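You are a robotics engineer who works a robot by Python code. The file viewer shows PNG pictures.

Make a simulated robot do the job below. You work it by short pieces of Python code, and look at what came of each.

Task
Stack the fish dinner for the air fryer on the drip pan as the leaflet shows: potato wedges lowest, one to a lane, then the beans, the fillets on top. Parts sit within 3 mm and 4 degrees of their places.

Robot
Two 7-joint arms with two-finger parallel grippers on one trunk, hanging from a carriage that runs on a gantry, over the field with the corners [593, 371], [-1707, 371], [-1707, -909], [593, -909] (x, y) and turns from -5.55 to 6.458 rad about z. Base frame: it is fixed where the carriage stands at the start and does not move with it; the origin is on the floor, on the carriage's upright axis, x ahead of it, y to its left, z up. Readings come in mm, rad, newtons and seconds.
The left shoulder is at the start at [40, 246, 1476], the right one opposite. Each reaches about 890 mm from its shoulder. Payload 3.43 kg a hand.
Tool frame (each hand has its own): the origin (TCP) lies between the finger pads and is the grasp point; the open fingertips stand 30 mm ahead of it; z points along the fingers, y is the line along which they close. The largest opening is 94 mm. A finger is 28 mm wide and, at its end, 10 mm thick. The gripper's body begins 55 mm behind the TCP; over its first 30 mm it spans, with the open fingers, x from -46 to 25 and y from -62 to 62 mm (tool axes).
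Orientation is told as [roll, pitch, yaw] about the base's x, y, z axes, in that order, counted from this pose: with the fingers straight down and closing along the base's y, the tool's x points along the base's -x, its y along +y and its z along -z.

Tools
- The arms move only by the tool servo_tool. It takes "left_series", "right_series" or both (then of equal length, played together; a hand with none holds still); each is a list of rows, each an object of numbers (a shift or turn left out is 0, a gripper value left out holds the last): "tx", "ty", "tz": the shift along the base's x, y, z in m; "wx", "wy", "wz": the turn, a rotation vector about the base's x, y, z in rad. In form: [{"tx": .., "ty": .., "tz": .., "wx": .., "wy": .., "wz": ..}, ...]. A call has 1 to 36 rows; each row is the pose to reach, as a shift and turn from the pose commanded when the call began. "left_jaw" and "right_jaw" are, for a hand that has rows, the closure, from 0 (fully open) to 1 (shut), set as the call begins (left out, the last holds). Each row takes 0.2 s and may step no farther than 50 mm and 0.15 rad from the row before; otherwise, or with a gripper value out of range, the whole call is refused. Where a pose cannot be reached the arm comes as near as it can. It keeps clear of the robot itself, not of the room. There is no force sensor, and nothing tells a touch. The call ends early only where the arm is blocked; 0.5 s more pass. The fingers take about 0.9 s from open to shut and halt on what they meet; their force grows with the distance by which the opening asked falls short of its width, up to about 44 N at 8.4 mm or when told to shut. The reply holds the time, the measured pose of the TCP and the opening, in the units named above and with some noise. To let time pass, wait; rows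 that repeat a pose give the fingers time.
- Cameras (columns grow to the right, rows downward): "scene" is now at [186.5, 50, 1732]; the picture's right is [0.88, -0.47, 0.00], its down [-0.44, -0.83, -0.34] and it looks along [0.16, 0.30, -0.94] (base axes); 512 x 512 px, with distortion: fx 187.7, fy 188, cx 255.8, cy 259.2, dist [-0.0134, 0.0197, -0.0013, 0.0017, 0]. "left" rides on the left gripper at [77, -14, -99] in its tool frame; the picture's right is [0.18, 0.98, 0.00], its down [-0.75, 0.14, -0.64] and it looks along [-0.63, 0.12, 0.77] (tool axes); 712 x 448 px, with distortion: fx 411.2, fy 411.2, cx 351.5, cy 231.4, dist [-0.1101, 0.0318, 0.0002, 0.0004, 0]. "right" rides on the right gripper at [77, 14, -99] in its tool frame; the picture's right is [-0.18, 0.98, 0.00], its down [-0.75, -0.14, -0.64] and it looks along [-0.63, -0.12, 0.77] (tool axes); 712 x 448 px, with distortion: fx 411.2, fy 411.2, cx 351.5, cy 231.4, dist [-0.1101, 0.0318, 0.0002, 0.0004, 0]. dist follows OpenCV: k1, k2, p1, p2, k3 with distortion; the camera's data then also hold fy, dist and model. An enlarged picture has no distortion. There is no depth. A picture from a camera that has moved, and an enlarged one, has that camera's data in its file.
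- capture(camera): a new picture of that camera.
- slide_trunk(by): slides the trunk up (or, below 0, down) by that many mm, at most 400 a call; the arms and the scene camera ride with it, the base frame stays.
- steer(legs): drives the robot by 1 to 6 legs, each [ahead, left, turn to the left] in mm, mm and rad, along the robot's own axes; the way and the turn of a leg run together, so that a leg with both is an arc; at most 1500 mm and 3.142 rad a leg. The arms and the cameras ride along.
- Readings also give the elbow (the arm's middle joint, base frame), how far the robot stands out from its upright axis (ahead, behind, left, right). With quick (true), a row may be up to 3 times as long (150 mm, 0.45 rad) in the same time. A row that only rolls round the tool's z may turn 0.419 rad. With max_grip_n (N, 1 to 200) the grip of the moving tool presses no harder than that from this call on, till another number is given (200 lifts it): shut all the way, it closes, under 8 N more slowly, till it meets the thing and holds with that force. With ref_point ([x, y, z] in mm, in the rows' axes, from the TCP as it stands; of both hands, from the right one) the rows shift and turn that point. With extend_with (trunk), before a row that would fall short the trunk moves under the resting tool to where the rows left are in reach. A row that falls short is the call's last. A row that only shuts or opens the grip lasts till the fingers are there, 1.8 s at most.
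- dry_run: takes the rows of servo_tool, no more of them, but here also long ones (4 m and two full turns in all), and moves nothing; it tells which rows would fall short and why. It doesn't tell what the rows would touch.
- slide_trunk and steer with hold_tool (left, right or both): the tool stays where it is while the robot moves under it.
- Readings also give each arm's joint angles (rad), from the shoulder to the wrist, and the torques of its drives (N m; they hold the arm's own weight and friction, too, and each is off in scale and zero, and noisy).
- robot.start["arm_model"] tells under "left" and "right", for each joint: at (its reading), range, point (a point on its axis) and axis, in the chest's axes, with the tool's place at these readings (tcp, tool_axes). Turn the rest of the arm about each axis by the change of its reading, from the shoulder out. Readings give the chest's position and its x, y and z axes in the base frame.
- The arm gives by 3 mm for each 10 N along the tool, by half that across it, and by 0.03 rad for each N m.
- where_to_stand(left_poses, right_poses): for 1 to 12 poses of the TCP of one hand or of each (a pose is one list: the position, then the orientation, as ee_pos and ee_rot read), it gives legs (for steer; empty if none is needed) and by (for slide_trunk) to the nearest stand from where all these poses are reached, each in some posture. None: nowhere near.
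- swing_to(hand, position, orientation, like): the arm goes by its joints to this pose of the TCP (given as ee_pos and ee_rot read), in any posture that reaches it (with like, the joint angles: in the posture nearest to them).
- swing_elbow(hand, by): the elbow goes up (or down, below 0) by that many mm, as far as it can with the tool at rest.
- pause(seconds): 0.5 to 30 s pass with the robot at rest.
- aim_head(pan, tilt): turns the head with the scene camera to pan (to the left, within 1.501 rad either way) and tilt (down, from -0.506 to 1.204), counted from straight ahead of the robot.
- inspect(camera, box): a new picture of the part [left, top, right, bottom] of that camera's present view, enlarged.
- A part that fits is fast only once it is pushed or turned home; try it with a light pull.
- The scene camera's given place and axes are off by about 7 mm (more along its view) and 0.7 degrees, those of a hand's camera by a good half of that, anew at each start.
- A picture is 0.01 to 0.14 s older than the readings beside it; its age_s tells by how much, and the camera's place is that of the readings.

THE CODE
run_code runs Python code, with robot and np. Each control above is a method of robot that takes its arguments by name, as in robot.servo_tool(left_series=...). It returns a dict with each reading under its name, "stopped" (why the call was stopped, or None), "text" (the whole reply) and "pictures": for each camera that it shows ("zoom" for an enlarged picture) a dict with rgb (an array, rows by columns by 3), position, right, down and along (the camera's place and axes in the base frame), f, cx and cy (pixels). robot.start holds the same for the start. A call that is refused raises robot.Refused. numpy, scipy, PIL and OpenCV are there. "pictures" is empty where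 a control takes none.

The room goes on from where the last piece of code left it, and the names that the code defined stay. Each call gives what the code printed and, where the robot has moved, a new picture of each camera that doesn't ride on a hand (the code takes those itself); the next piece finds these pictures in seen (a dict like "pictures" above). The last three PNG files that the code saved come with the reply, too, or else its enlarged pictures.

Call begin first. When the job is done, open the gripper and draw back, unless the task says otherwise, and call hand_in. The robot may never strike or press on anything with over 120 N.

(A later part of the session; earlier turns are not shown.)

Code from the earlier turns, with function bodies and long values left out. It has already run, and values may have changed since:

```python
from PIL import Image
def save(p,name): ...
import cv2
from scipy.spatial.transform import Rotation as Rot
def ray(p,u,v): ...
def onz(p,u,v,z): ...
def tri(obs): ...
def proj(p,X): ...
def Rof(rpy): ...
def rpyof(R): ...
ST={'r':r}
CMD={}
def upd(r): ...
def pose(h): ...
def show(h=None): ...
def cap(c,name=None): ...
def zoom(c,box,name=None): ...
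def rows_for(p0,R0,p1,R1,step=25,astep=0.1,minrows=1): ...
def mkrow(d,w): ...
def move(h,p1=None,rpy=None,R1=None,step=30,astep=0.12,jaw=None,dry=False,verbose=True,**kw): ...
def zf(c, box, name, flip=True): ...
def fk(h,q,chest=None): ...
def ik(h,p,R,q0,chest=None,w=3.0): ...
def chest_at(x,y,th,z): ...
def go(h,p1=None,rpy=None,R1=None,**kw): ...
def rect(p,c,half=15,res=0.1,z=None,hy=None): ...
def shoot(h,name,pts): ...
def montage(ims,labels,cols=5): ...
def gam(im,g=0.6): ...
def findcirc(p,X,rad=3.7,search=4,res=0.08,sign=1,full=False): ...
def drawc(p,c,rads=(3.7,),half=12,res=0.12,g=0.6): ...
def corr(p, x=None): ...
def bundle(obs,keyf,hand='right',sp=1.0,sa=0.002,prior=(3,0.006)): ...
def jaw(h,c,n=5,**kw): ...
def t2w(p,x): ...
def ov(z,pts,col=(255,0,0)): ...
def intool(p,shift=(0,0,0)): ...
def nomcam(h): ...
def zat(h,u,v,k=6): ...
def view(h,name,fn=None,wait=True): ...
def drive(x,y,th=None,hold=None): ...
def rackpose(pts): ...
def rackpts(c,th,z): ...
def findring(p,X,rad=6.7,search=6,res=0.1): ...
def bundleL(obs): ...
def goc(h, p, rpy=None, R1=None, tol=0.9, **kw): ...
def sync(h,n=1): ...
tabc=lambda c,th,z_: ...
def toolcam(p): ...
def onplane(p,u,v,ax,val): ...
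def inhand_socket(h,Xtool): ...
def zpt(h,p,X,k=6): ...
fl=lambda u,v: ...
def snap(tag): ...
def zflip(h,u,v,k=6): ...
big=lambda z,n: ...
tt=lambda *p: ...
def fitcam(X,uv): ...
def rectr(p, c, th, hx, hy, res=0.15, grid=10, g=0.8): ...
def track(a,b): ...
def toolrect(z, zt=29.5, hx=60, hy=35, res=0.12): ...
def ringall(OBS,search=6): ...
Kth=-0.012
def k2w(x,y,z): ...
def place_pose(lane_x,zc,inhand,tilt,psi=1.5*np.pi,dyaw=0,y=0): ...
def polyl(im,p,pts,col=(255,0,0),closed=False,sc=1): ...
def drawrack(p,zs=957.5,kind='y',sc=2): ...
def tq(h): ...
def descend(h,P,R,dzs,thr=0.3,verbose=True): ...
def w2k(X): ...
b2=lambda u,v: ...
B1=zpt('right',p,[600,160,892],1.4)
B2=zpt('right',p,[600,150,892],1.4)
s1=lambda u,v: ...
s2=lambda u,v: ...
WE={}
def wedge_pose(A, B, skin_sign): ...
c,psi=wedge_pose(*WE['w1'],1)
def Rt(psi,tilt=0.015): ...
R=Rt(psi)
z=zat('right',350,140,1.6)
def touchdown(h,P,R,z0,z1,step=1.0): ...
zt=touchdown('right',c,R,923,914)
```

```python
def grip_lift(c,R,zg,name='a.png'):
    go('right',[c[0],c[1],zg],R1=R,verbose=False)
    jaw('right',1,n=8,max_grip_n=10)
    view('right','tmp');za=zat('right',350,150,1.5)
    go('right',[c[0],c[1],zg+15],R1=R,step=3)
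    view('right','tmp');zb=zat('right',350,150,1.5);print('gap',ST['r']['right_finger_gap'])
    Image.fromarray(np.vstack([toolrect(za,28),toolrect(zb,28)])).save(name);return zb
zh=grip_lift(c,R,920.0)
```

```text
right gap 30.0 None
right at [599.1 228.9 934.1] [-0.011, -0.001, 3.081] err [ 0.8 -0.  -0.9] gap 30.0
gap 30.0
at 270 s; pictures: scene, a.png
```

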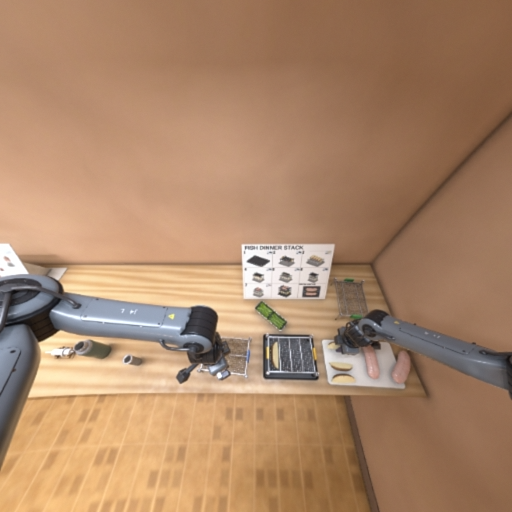

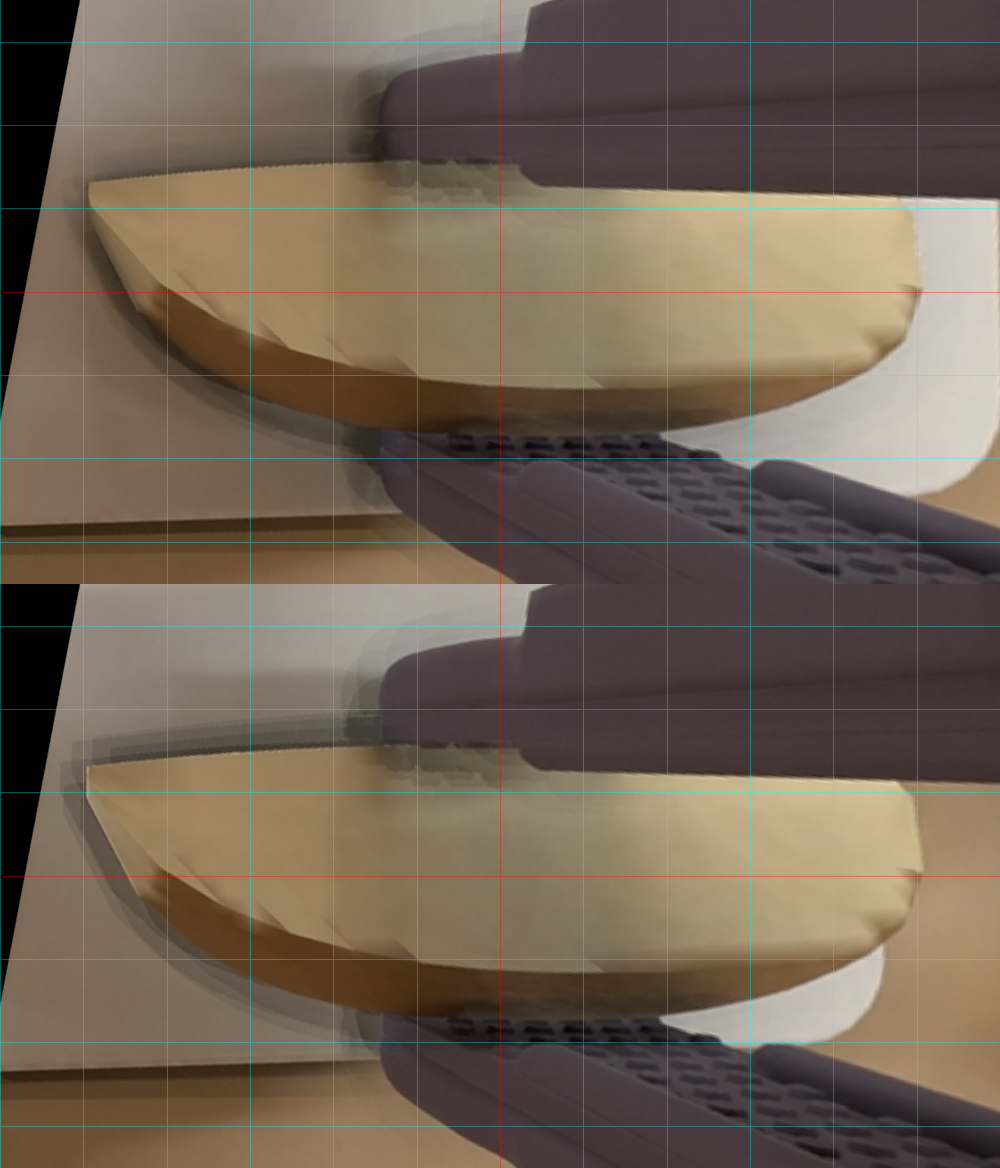

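```python
Kc=np.array([381.7,187.2])
ZM=938.5
def meshview(z,cx,cy=40,hx=32,hy=22,res=0.07,zm=None):
    zm=zm or ZM
    im=rectr(z,k2w(cx,cy,zm),Kth,hx,hy,res,grid=0)
    for k in range(-8,9):
        y=int(round((hy-(k*7.275-cy))/res));
        for x0 in range(0,im.shape[1],60): cv2.line(im,(x0,y),(x0+25,y),(255,0,0),1)
    for k in range(-11,12):
        x=int(round((hx+(k*7.48-cx))/res))
        for y0 in range(0,im.shape[0],60): cv2.line(im,(x,y0),(x,y0+25),(0,255,0),1)
    return im
def carry_to_lane(lane,inh,tilt=0,zc=951):
    p0=CMD['right'][0]
    go('right',[p0[0],p0[1],1030],step=15,verbose=False)
    P,R=place_pose(lane,zc,inh,tilt)
    go('right',[P[0],P[1],1030],R1=R,step=20,astep=0.1,verbose=False)
    go('right',P+[0,0,15],R1=R,step=12,verbose=False);go('right',P,R1=R,step=5)
    return P,R
def lanecheck(lane,zc,tilt=0):
    view('right','tmp');z=zat('right',350,110,2)
    zt=zc+2-13*np.sin(tilt)
    a=meshview(z,lane,30,32,26);b=rectr(z,k2w(lane+12.9,48.5,zt),Kth,16,26,0.07,grid=2)
    Image.fromarray(np.hstack([a,b])).save('a.png');return z
P,R=carry_to_lane(-22.2,(1.0,-0.2));z=lanecheck(-22.2,951)
Image.fromarray(drawrack(zat('right',350,150,1.5),sc=1)).save('b.png')
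```

```text
right at [356.6 186.2 980.7] [-0.001, -0.001, -1.582] err [-3.1 -0.3 -0.3] gap 30.0
at 278 s; pictures: scene, a.png, b.png
```

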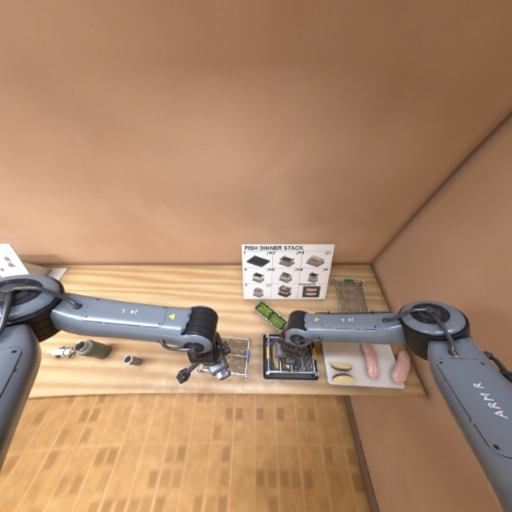

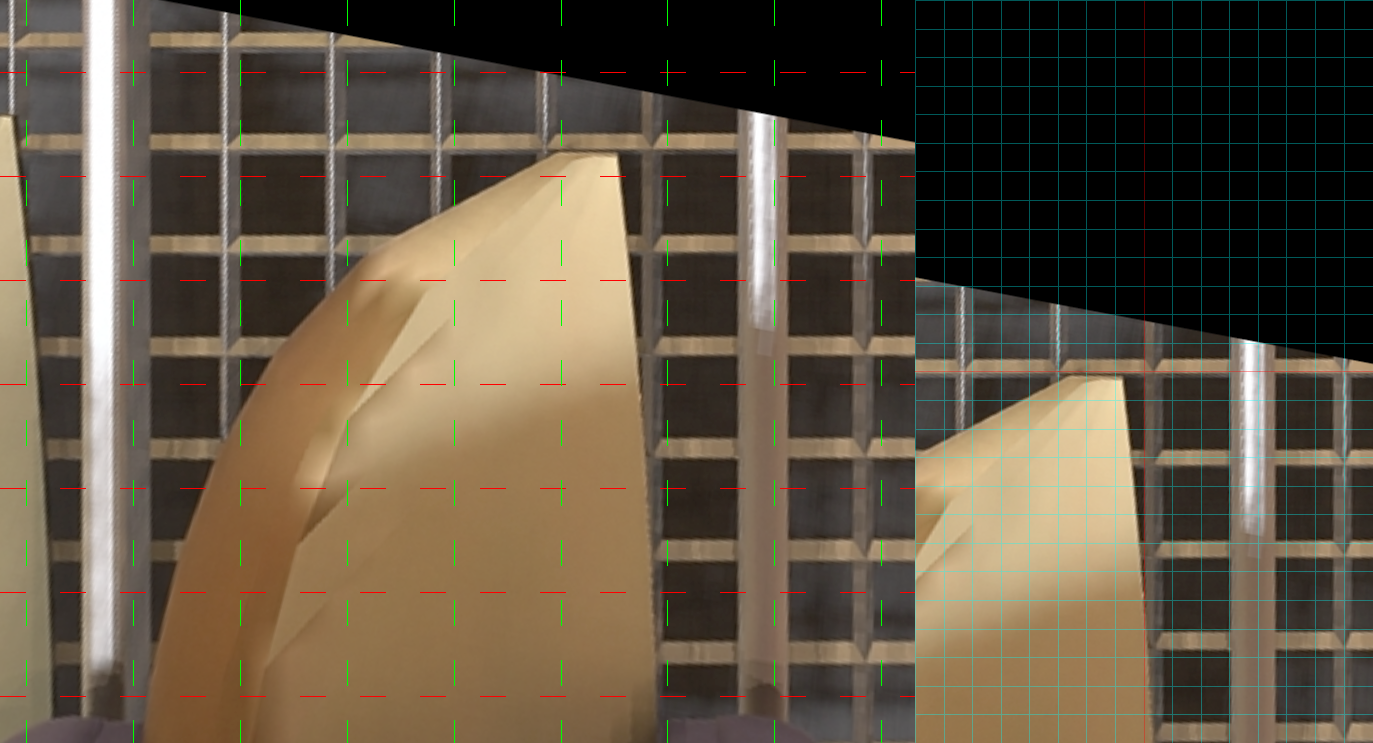

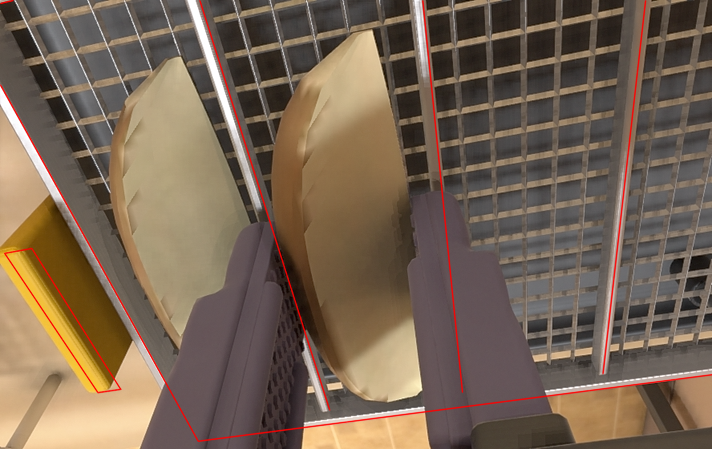

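```python
ZM=936.5
P=P+[0.5,1.7,-4.5];go('right',P,R1=R,step=2);print(tq('right'))
z=lanecheck(-22.2,946.5)
```

```text
right at [359.  188.  975.6] [0.0, -0.003, -1.583] err [-1.2 -0.2 -0.9] gap 30.0
[ 1.90e+01 -5.30e-01  9.74e+00  1.96e+00 -1.00e-02  4.00e-02  1.40e-01]
at 280 s; pictures: scene, a.png
```

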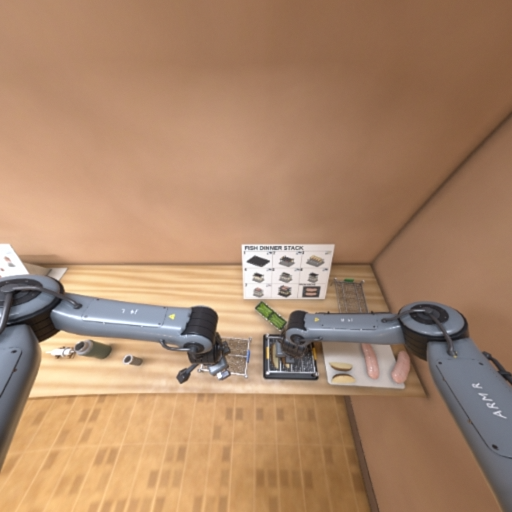

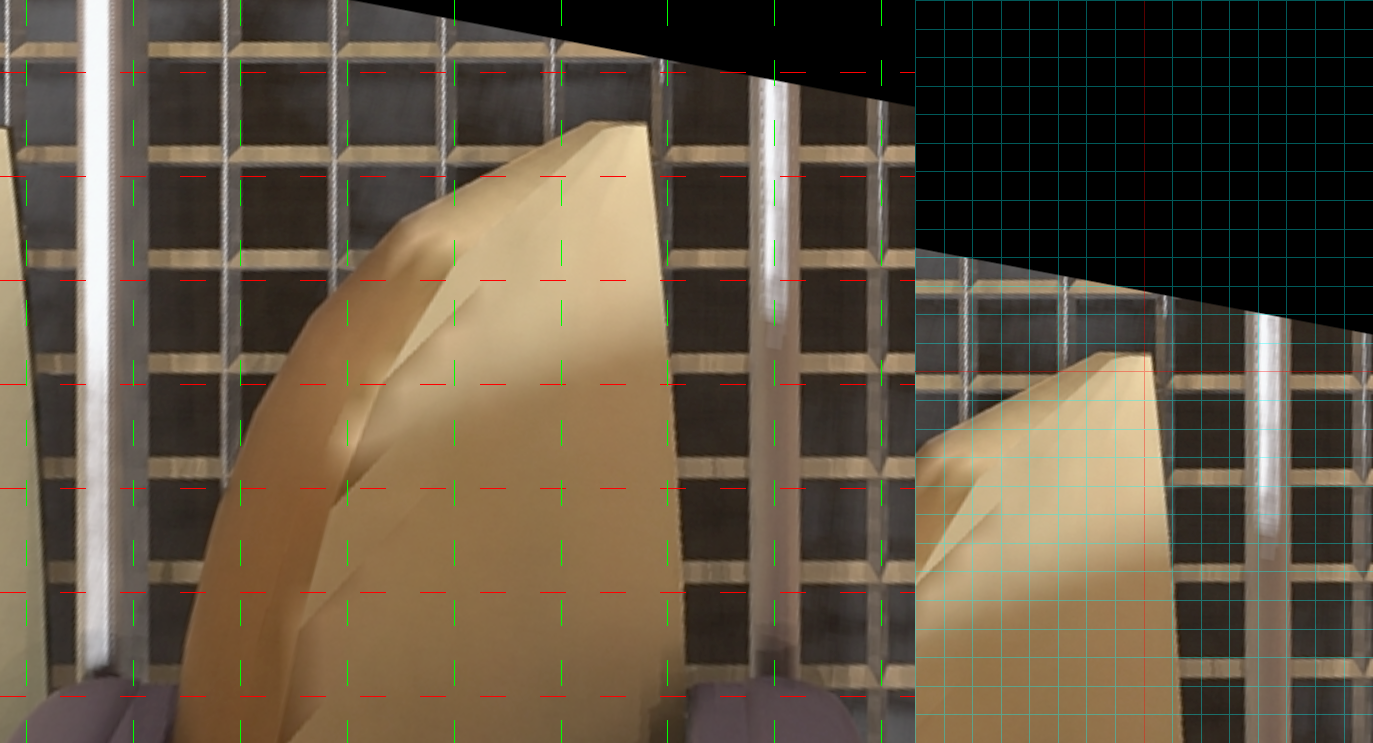

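```python
def release(P,R,lane,gap=35):
    jaw('right',1-gap/94,n=6);print(tq('right'))
    go('right',P-R[:,2]*30,R1=R,step=6,verbose=False)
    go('right',k2w(lane+25,20,1015),[0,0,1.5*np.pi],step=15,jaw=0,verbose=False);jaw('right',0,n=3)
    p=view('right','tmp');z=zpt('right',p,k2w(lane,5,938),1.5)
    Image.fromarray(rectr(z,k2w(lane,0,938.5),Kth,62,72,0.14)).save('b.png');return z
z=release(P,R,-22.2)
```

```text
right gap 35.1 None
[ 1.91e+01 -2.30e-01  9.41e+00  1.89e+00 -6.00e-02 -1.00e-02  1.30e-01]
right gap 93.3 None
at 285 s; pictures: scene, b.png
```

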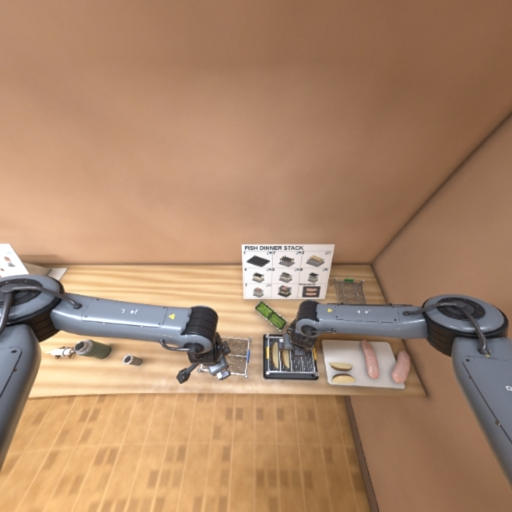

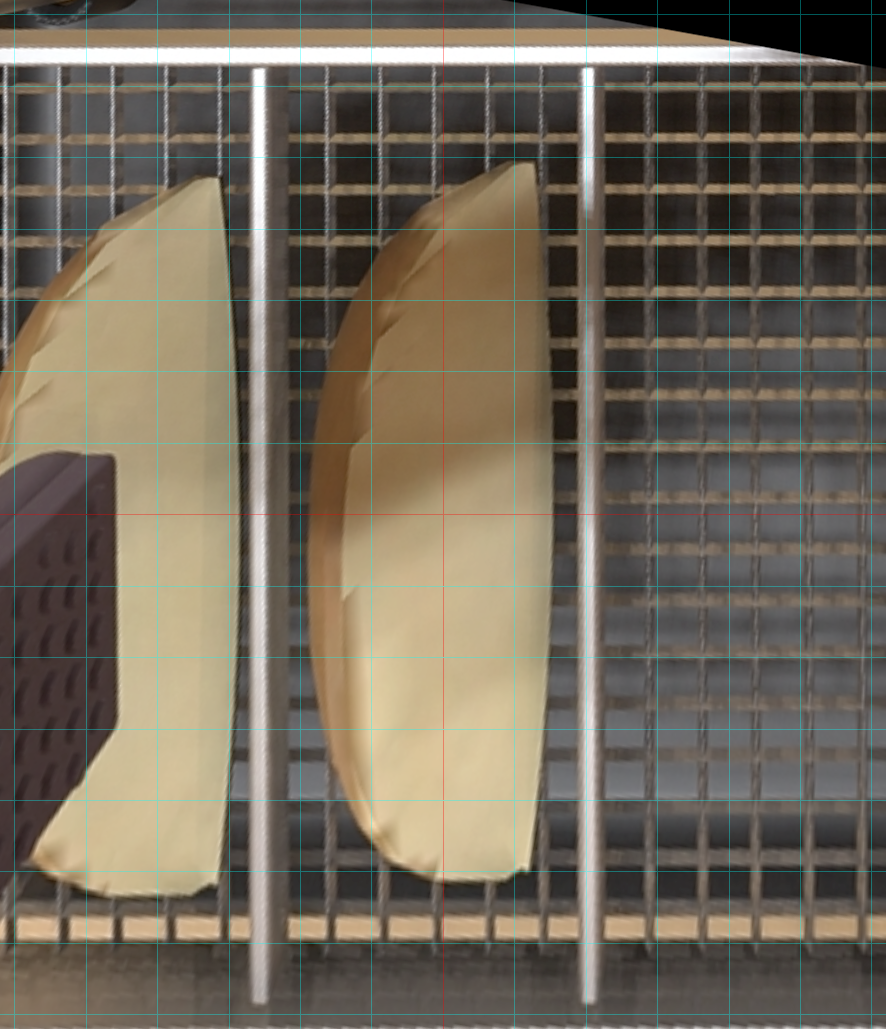

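```python
go('right',k2w(30,20,1040),step=20,verbose=False)
R=Rof([0,0,2*np.pi-0.04])
go('right',[599,158.8,1030],R1=R,step=20,astep=0.1,jaw=1-60/94,verbose=False)
go('right',[599,158.8,950],R1=R,step=15);show('right')
p=view('right','tmp');z=zat('right',280,150,1.5)
Image.fromarray(rectr(z,[599,158.8,892],0,65,70,0.15)).save('a.png');save(z,'b.png')
```

```text
right at [597.4 158.8 949.3] [-0.001, 0.001, -0.04] err [-1.6  0.  -0.7] gap 60.3
right [597.4, 158.8, 949.3] [-0.001, 0.001, -0.04] gap 60.3 elbow [760.4, 60.2, 1430.6] q [1.175, 0.97, -2.157, 1.723, -0.679, -0.339, -2.438]
t 291.3 stopped None base [253.9, -167.9, 1.575] chest z 1528.4
at 292 s; pictures: scene, a.png, b.png
```

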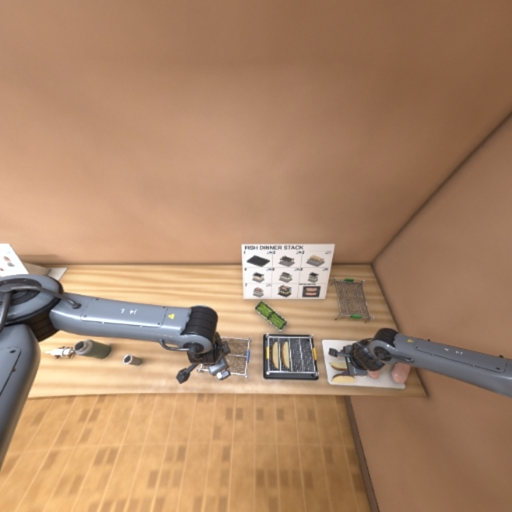

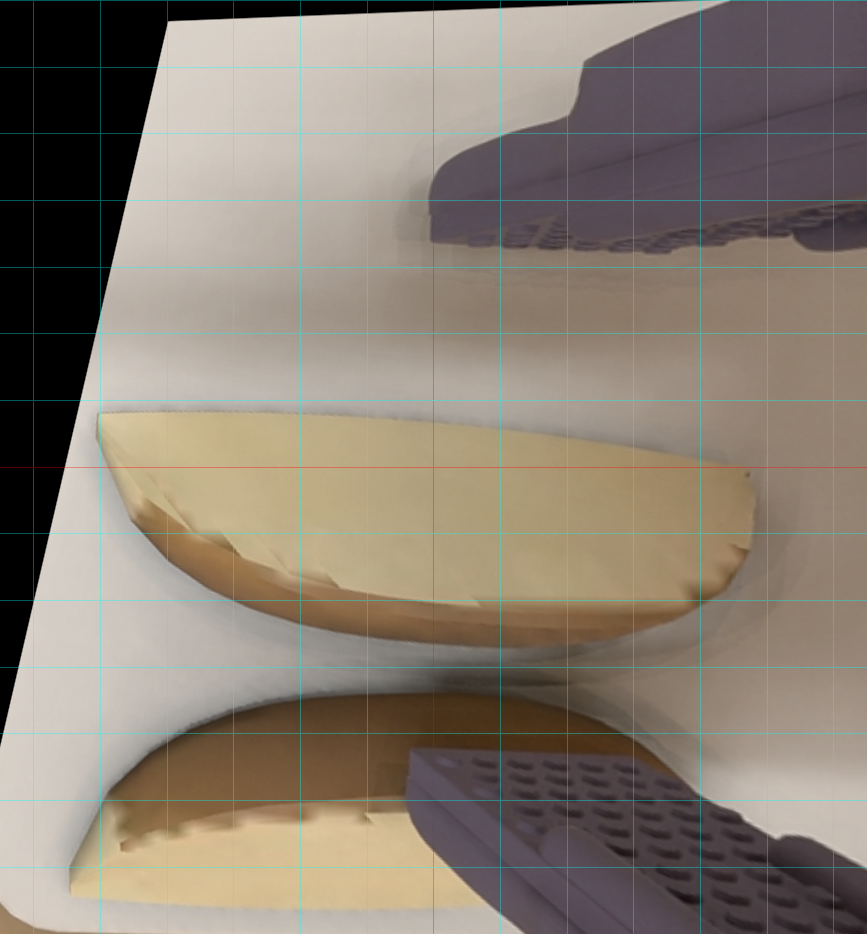

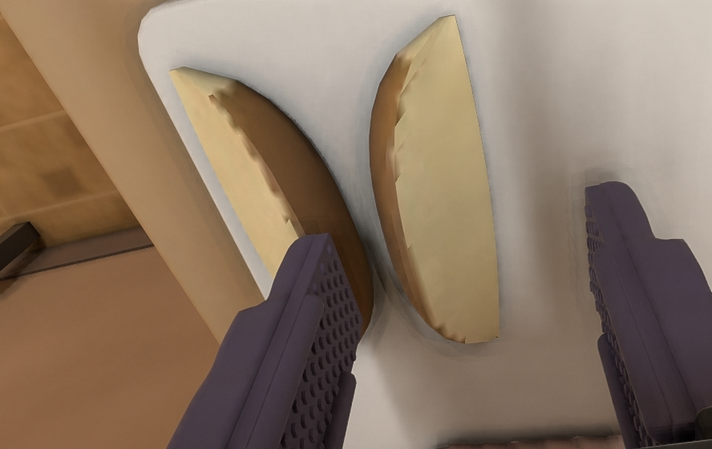

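```python
R=Rof([0,0,2*np.pi-0.05])
go('right',[603,164.3,945],R1=R,step=5)
d=descend('right',[603,164.3,933],R,[8,5,3,1.5,0])
view('right','tmp');za=zat('right',300,150,1.5)
go('right',[604,182,933],R1=R,step=2.5)
go('right',[604,178,950],R1=R,step=5)
view('right','tmp');zb=zat('right',300,140,1.3)
Image.fromarray(np.vstack([za['rgb'],zb['rgb']])).save('a.png')
Image.fromarray(rectr(zb,[599,160,892],0,65,80,0.15)).save('b.png')
```

```text
right at [601.8 164.6 943.3] [0.0, 0.002, -0.05] err [-1.2  0.3 -1.7] gap 60.3
8 [602.9, 163.4, 940.3] [14.36  7.87  0.06  0.11  0.14]
5 [602.4, 164.8, 937.2] [ 1.469e+01  7.930e+00  9.000e-02 -1.000e-02  1.700e-01]
3 [602.1, 164.9, 934.6] [14.58  7.49  0.11  0.04  0.12]
1.5 [601.2, 164.2, 932.4] [14.59  6.85  0.1  -0.09  0.16]
0 [602.0, 164.0, 932.8] [14.3   7.53  0.    0.1   0.15]
right at [604.1 182.4 932.4] [0.0, 0.002, -0.05] err [ 0.1  0.4 -0.6] gap 60.3
right at [604.2 178.  950.1] [0.0, 0.002, -0.05] err [0.2 0.  0.1] gap 60.3
at 300 s; pictures: scene, a.png, b.png
```

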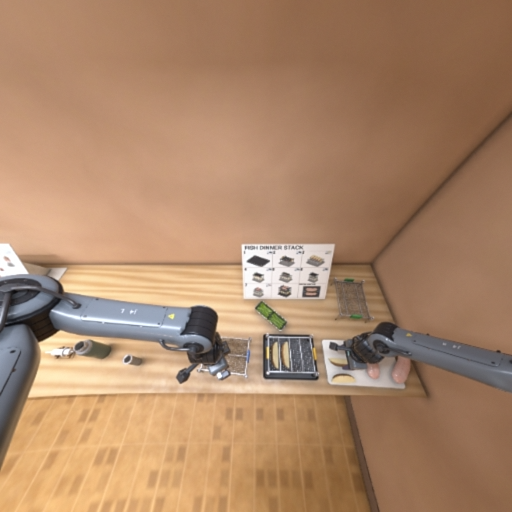

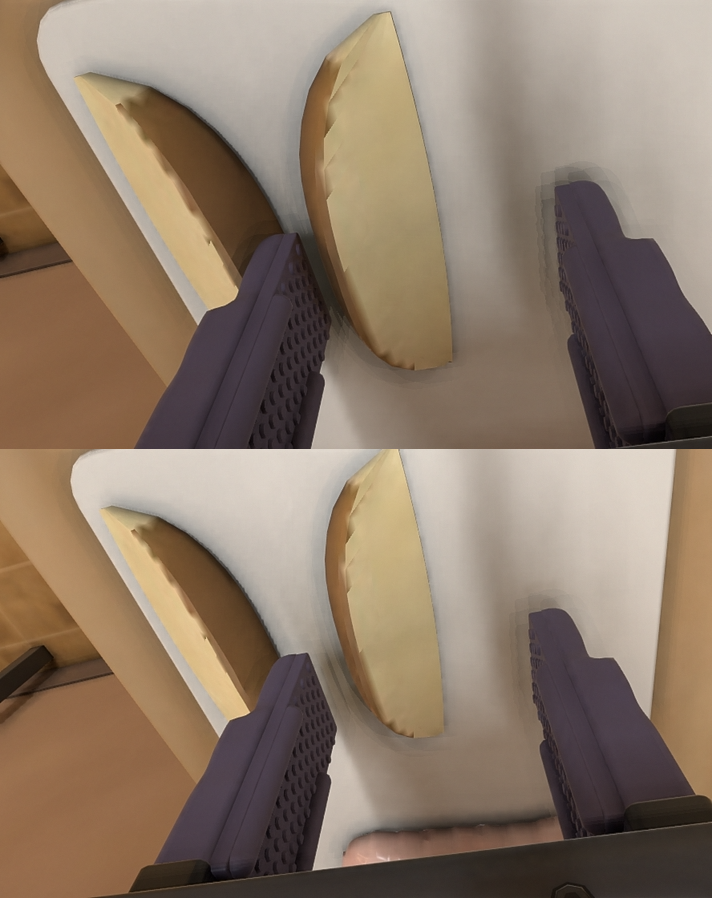

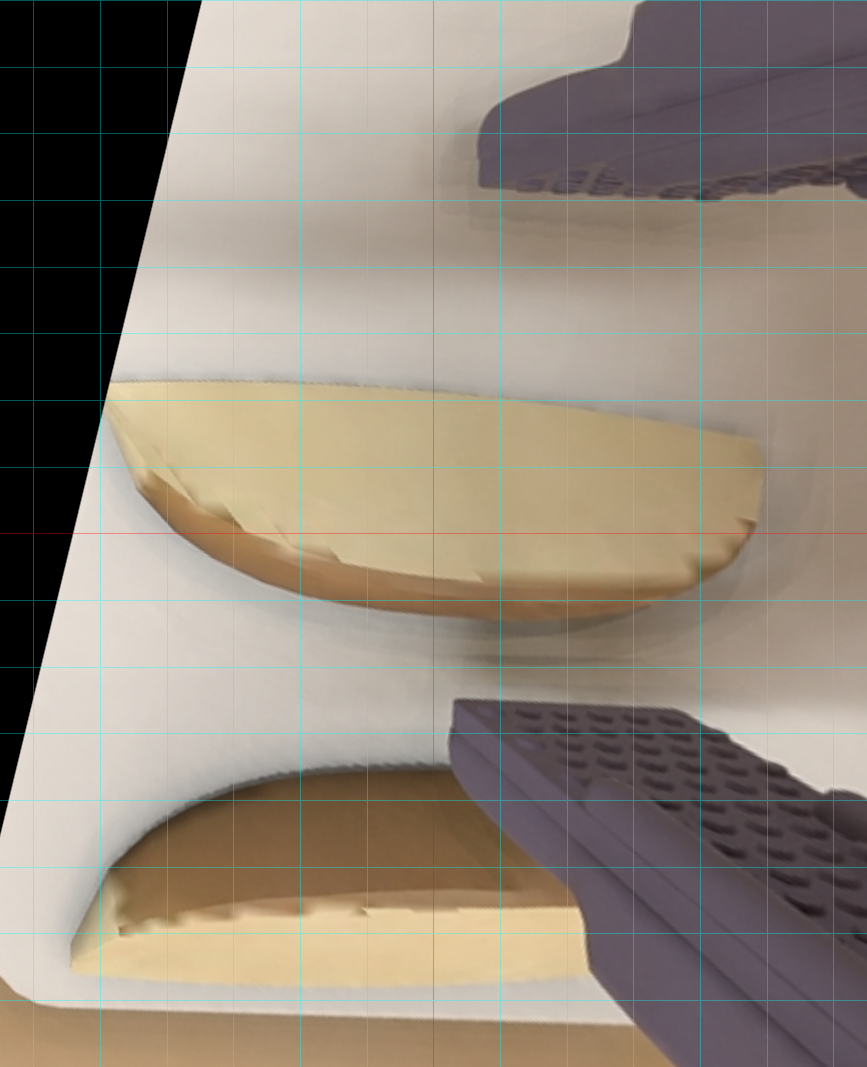

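```python
c,psi=wedge_pose(np.array([647.5,174.0,892]),np.array([550.3,182.8,892]),-1);print(c,psi)
R=Rt(psi,0.004)
go('right',[c[0]+1,c[1],945],R1=R,step=10,jaw=1-41/94);jaw('right',1-41/94,n=3)
p=view('right','tmp');z=zat('right',350,140,1.5)
Image.fromarray(rectr(z,[c[0],c[1],892],psi,65,35,0.12)).save('a.png');print(p['tcp'])
zt=touchdown('right',[c[0]+1,c[1]],R,923,916);print(zt)
```

```text
[597.72783932 165.45295249] 6.192896477475726
right at [598.9 166.  944.1] [-0.001, 0.0, -0.086] err [ 0.2  0.5 -0.9] gap 45.6
right gap 45.6 None
[598.9 166.  944.1]
923.0 [598.7, 164.0, 922.1] [15.03  3.99  7.12  1.61  0.    0.02]
922.0 [596.6, 166.4, 919.8] [14.75  3.91  7.57  1.12 -0.06 -0.02]
921.0 [598.1, 163.7, 919.2] [15.01  4.34  7.07  1.33 -0.03  0.09]
920.0 [597.8, 165.3, 918.9] [14.9   4.48  6.5   1.01  0.13  0.02]
919.0 [597.9, 165.6, 918.9] [14.12  3.23  6.47  0.26  0.14 -0.06]
918.0 [598.8, 167.0, 919.5] [12.85  4.3   5.74  1.35  0.04 -0.16]
917.0 [598.9, 166.8, 919.5] [11.17  3.78  4.61  0.38 -0.18  0.07]
916.0 [598.9, 166.8, 919.5] [12.01  3.27  5.58 -0.31  0.04 -0.06]
918.0
at 310 s; pictures: scene, a.png
```

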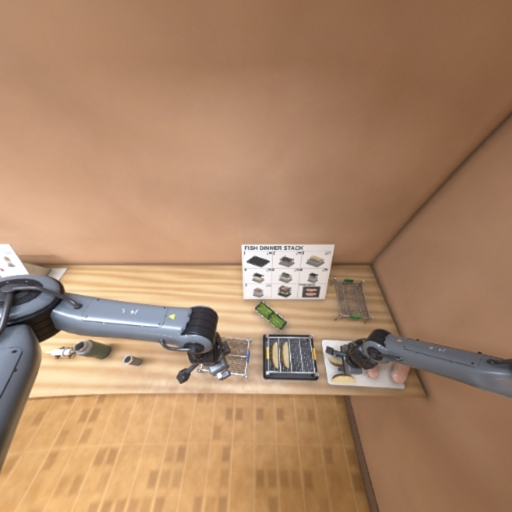

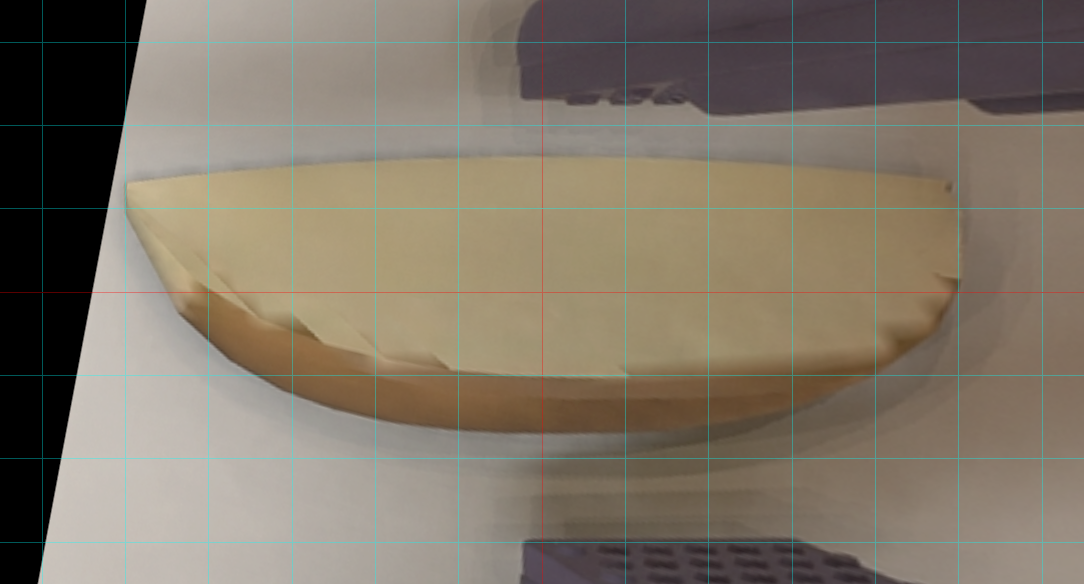

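```python
go('right',[c[0]+1,c[1],921.5],R1=R,verbose=False)
zh=grip_lift([c[0]+1,c[1]],R,920.0)
```

```text
right gap 30.0 None
right at [598.5 163.8 934.8] [-0.001, 0.0, -0.088] err [-0.2 -1.7 -0.2] gap 30.0
gap 30.0
at 317 s; pictures: scene, a.png
```

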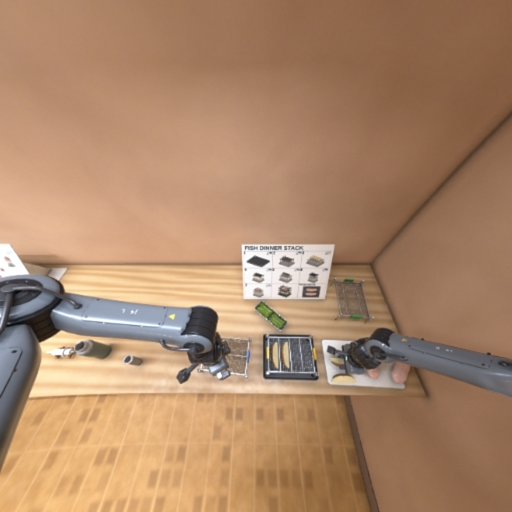

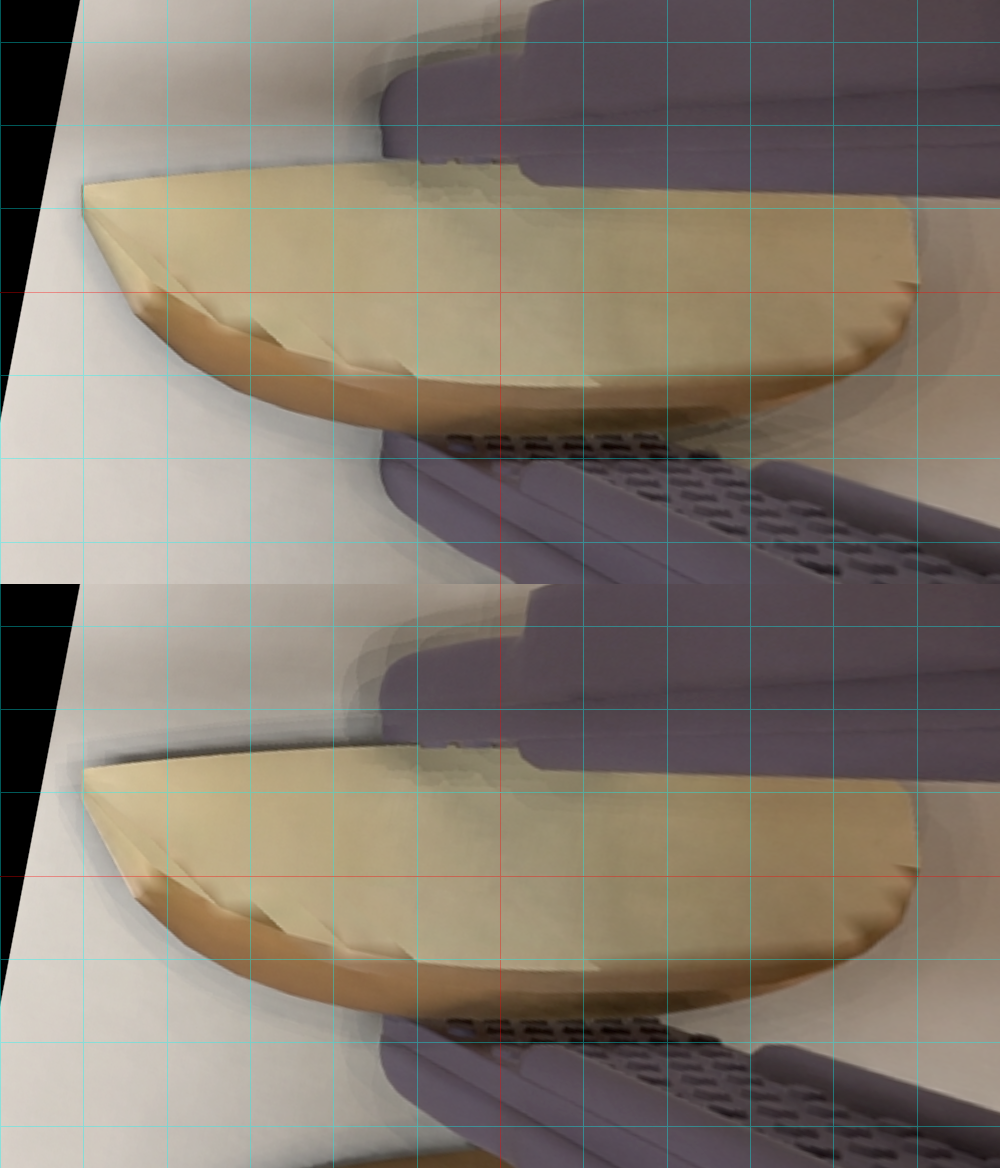

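```python
def lanecheck(lane,zc,tilt=0):
    view('right','tmp');z=zat('right',350,110,2)
    zt=zc+2-13*np.sin(tilt)
    a=meshview(z,lane,30,32,26);b=rectr(z,k2w(lane+12.9,49,zt),Kth,16,26,0.07,grid=2)
    Image.fromarray(np.hstack([a,b])).save('a.png');return z
Kc=np.array([382.0,188.6])
P,R=carry_to_lane(22.2,(1.0,-0.3),zc=948);z=lanecheck(22.2,948);print(tq('right'))
```

```text
right at [405.4 188.  977.2] [0.001, -0.002, -1.581] err [ 0.9  0.7 -0.8] gap 30.0
[ 1.801e+01  1.430e+00  9.610e+00  2.710e+00 -6.000e-02  1.000e-02
  1.300e-01]
at 324 s; pictures: scene, a.png
```

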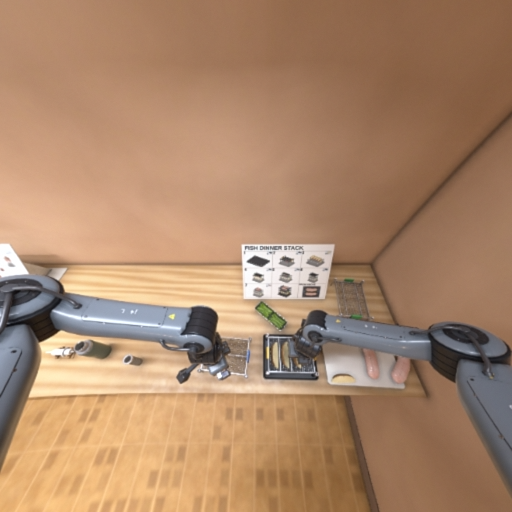

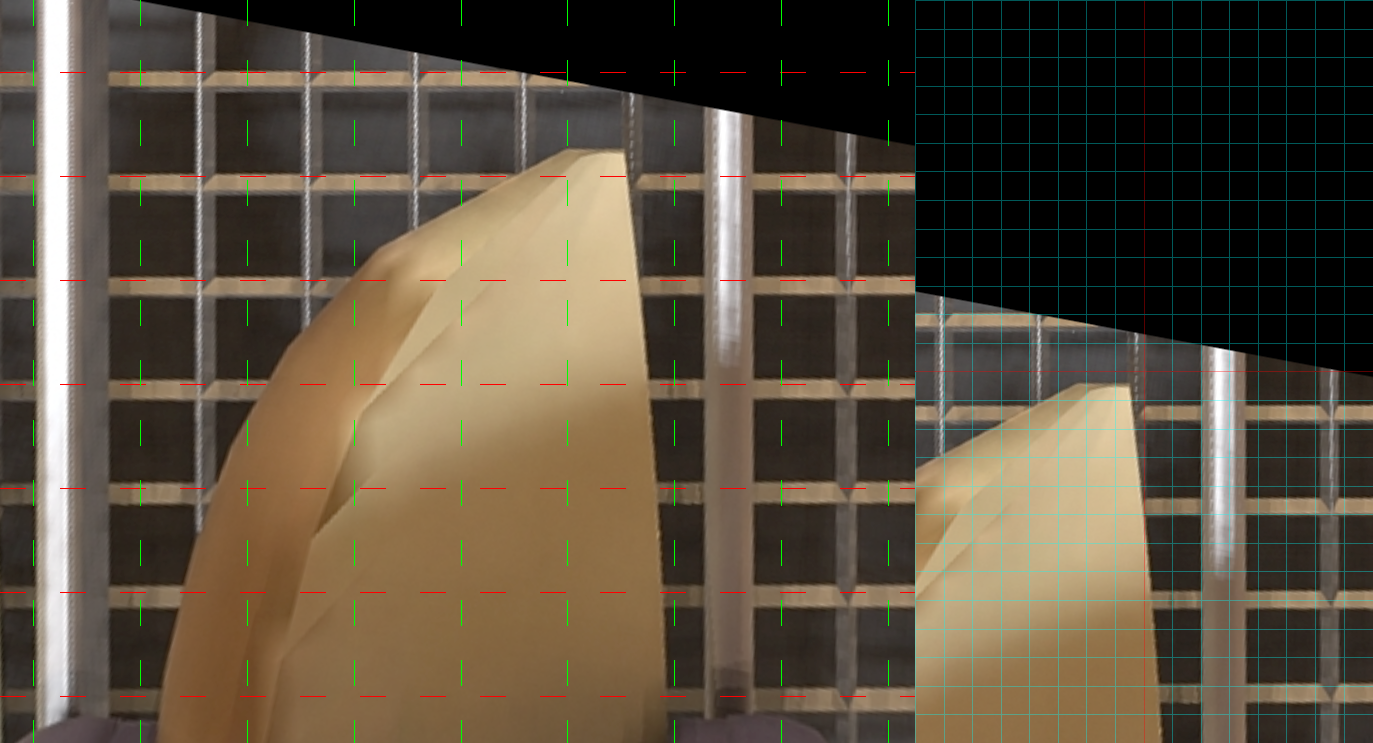

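```python
P=P+[-1.9,0.6,-1.5];go('right',P,R1=R,step=2);print(tq('right'))
Kc=np.array([380.0,187.6])
z=lanecheck(22.2,946.5)
```

```text
right at [402.6 188.  975.1] [0.001, -0.002, -1.581] err [ 0.   0.1 -1.4] gap 30.0
[17.36  0.36  9.51  2.57 -0.1  -0.09  0.32]
at 326 s; pictures: scene, a.png
```

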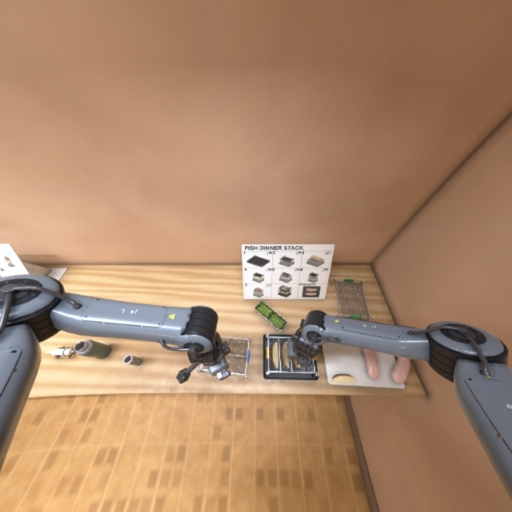

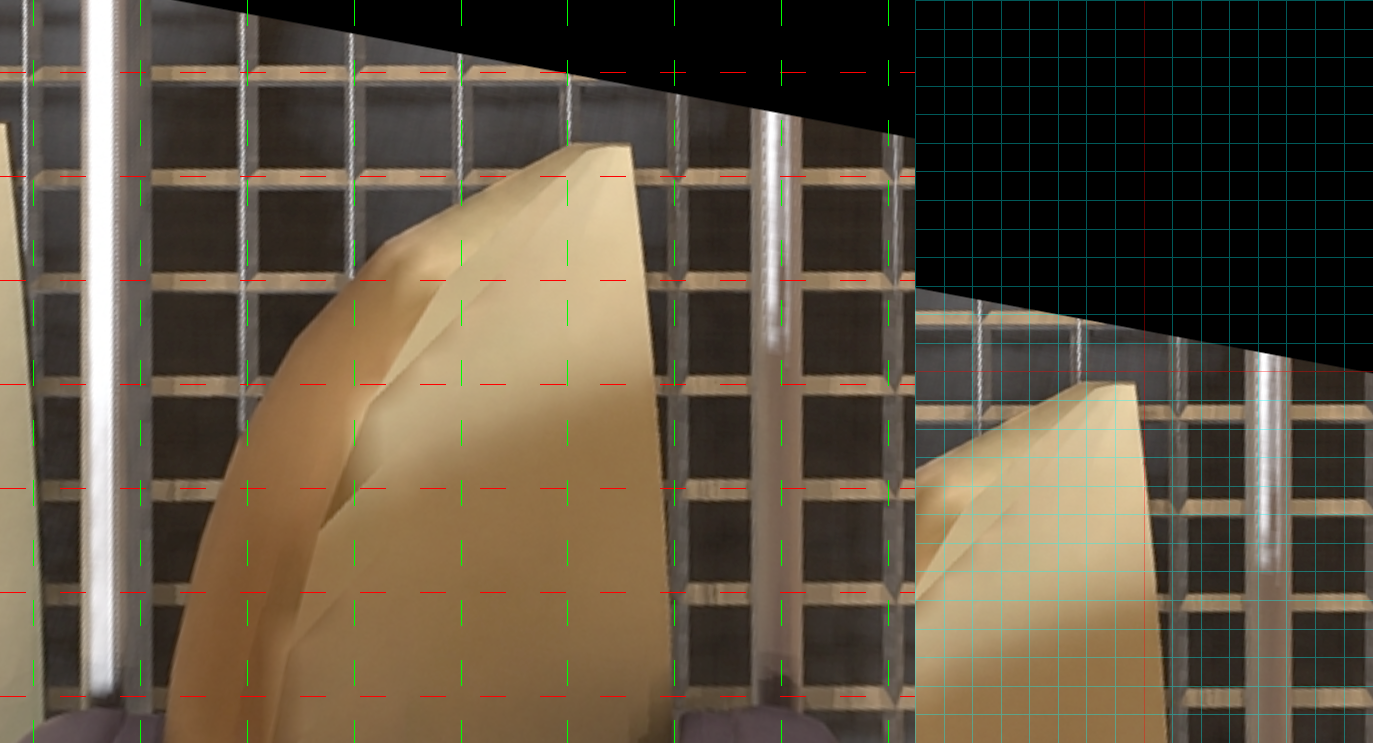

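```python
P=P+[0.7,0.7,0];go('right',P,R1=R,step=2)
z=release(P,R,22.2)
```

```text
right at [403.5 189.7 975.4] [0.001, -0.002, -1.581] err [ 0.2  1.1 -1.1] gap 30.0
right gap 35.3 None
[1.803e+01 7.400e-01 9.300e+00 2.930e+00 1.000e-02 4.000e-02 2.000e-01]
right gap 93.8 None
at 332 s; pictures: scene, b.png
```

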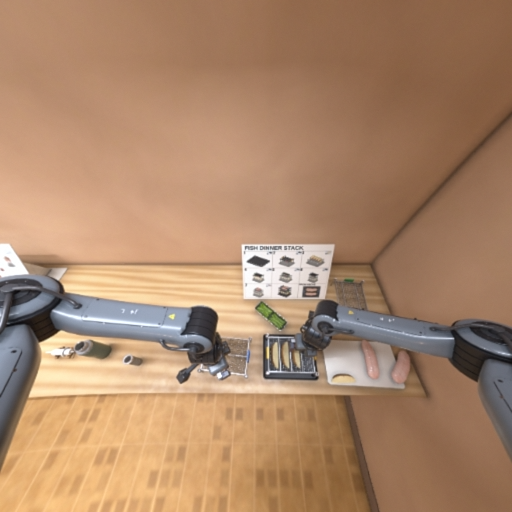

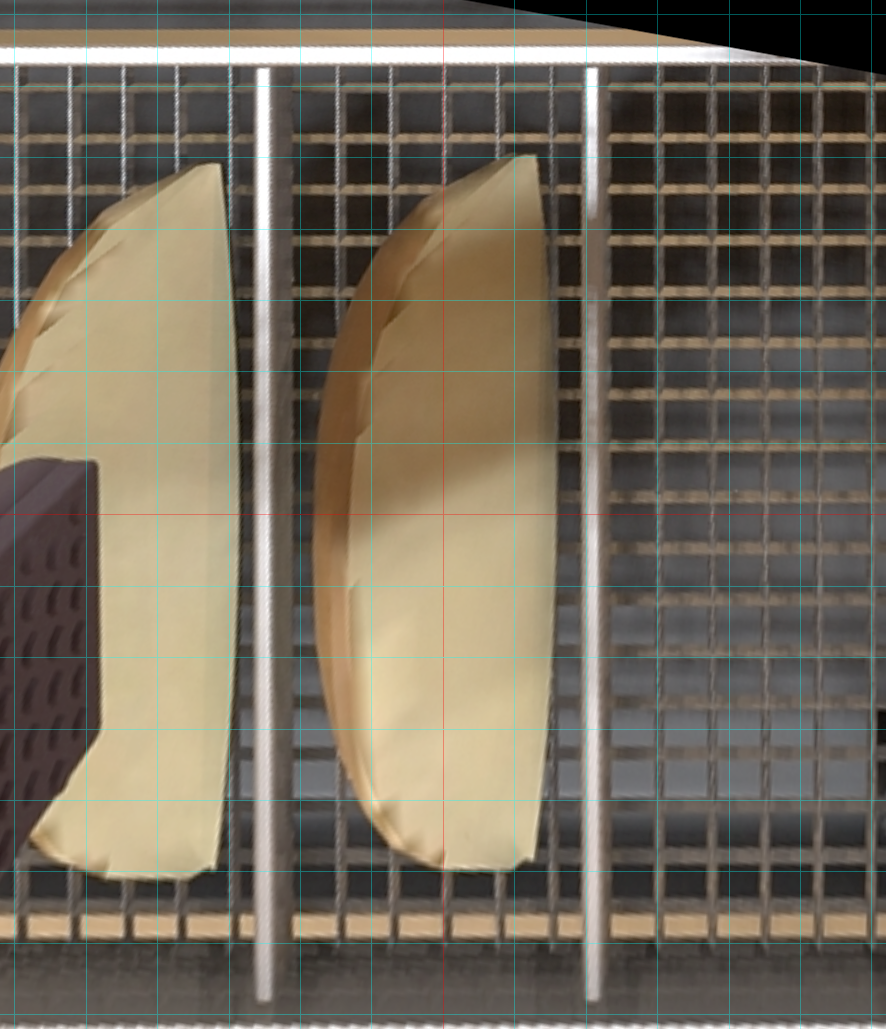

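```python
go('right',k2w(70,20,1040),step=20,verbose=False)
R=Rt(np.pi,0.004)
go('right',[595,108,1020],R1=R,step=20,astep=0.1,jaw=1-50/94,verbose=False)
go('right',[595,108,950],R1=R,step=15);show('right')
p=view('right','tmp');z=zat('right',350,140,1.5)
Image.fromarray(rectr(z,[595,108,892],np.pi,65,35,0.12)).save('a.png');print(p['tcp'])
```

```text
right at [594.  107.7 947.5] [0.0, 0.003, -3.139] err [-1.  -0.3 -2.5] gap 52.1
right [594.0, 107.7, 947.5] [0.0, 0.003, -3.139] gap 52.1 elbow [786.1, 2.5, 1405.5] q [0.855, 1.107, -1.812, 1.831, -0.742, -0.499, 0.545]
t 338.1 stopped None base [253.9, -167.9, 1.575] chest z 1528.4
[594.1 107.6 947.5]
at 339 s; pictures: scene, a.png
```

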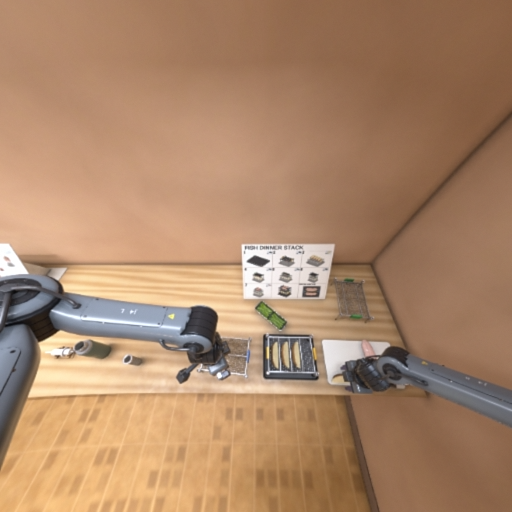

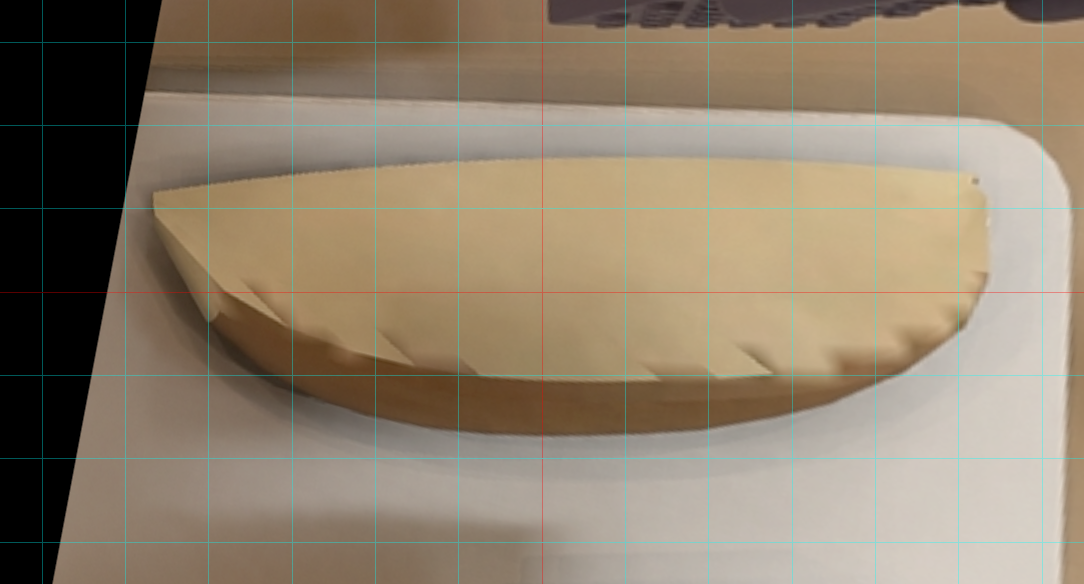

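```python
R=Rt(np.pi+0.022,0.0);c=[593.0,108.3]
go('right',[c[0],c[1],945],R1=R,step=10);jaw('right',1-38.5/94,n=4,max_grip_n=200)
go('right',[c[0],c[1],926],R1=R,step=5)
p=view('right','tmp');z=zat('right',350,140,1.5)
Image.fromarray(rectr(z,[c[0],c[1],892],np.pi+0.022,65,35,0.12)).save('a.png');print(p['tcp'])
for z_ in [923,922,921,920,919]:
    go('right',[c[0],c[1],z_],R1=R,verbose=False);print(z_,ST['r']['right_ee_pos'],tq('right'))
```

```text
right at [592.  108.9 943.8] [-0.001, 0.002, -3.123] err [-1.   0.6 -1.2] gap 52.1
right gap 38.1 None
right at [592.9 107.8 925.1] [-0.001, 0.002, -3.122] err [-0.1 -0.5 -0.9] gap 38.1
[592.9 107.8 925.2]
923 [592.5, 109.1, 922.7] [11.34  6.96  7.12  2.69 -0.05 -0.03  0.13]
922 [593.0, 108.4, 922.2] [10.82  6.05  7.09  2.66  0.    0.04  0.15]
921 [592.4, 107.5, 921.8] [11.27  6.75  7.18  2.29  0.03  0.07  0.12]
920 [592.5, 107.6, 921.3] [11.05  6.42  6.74  2.15 -0.1   0.12  0.17]
919 [592.5, 108.4, 919.8] [10.76  6.74  6.71  2.07  0.17 -0.13  0.15]
at 345 s; pictures: scene, a.png
```

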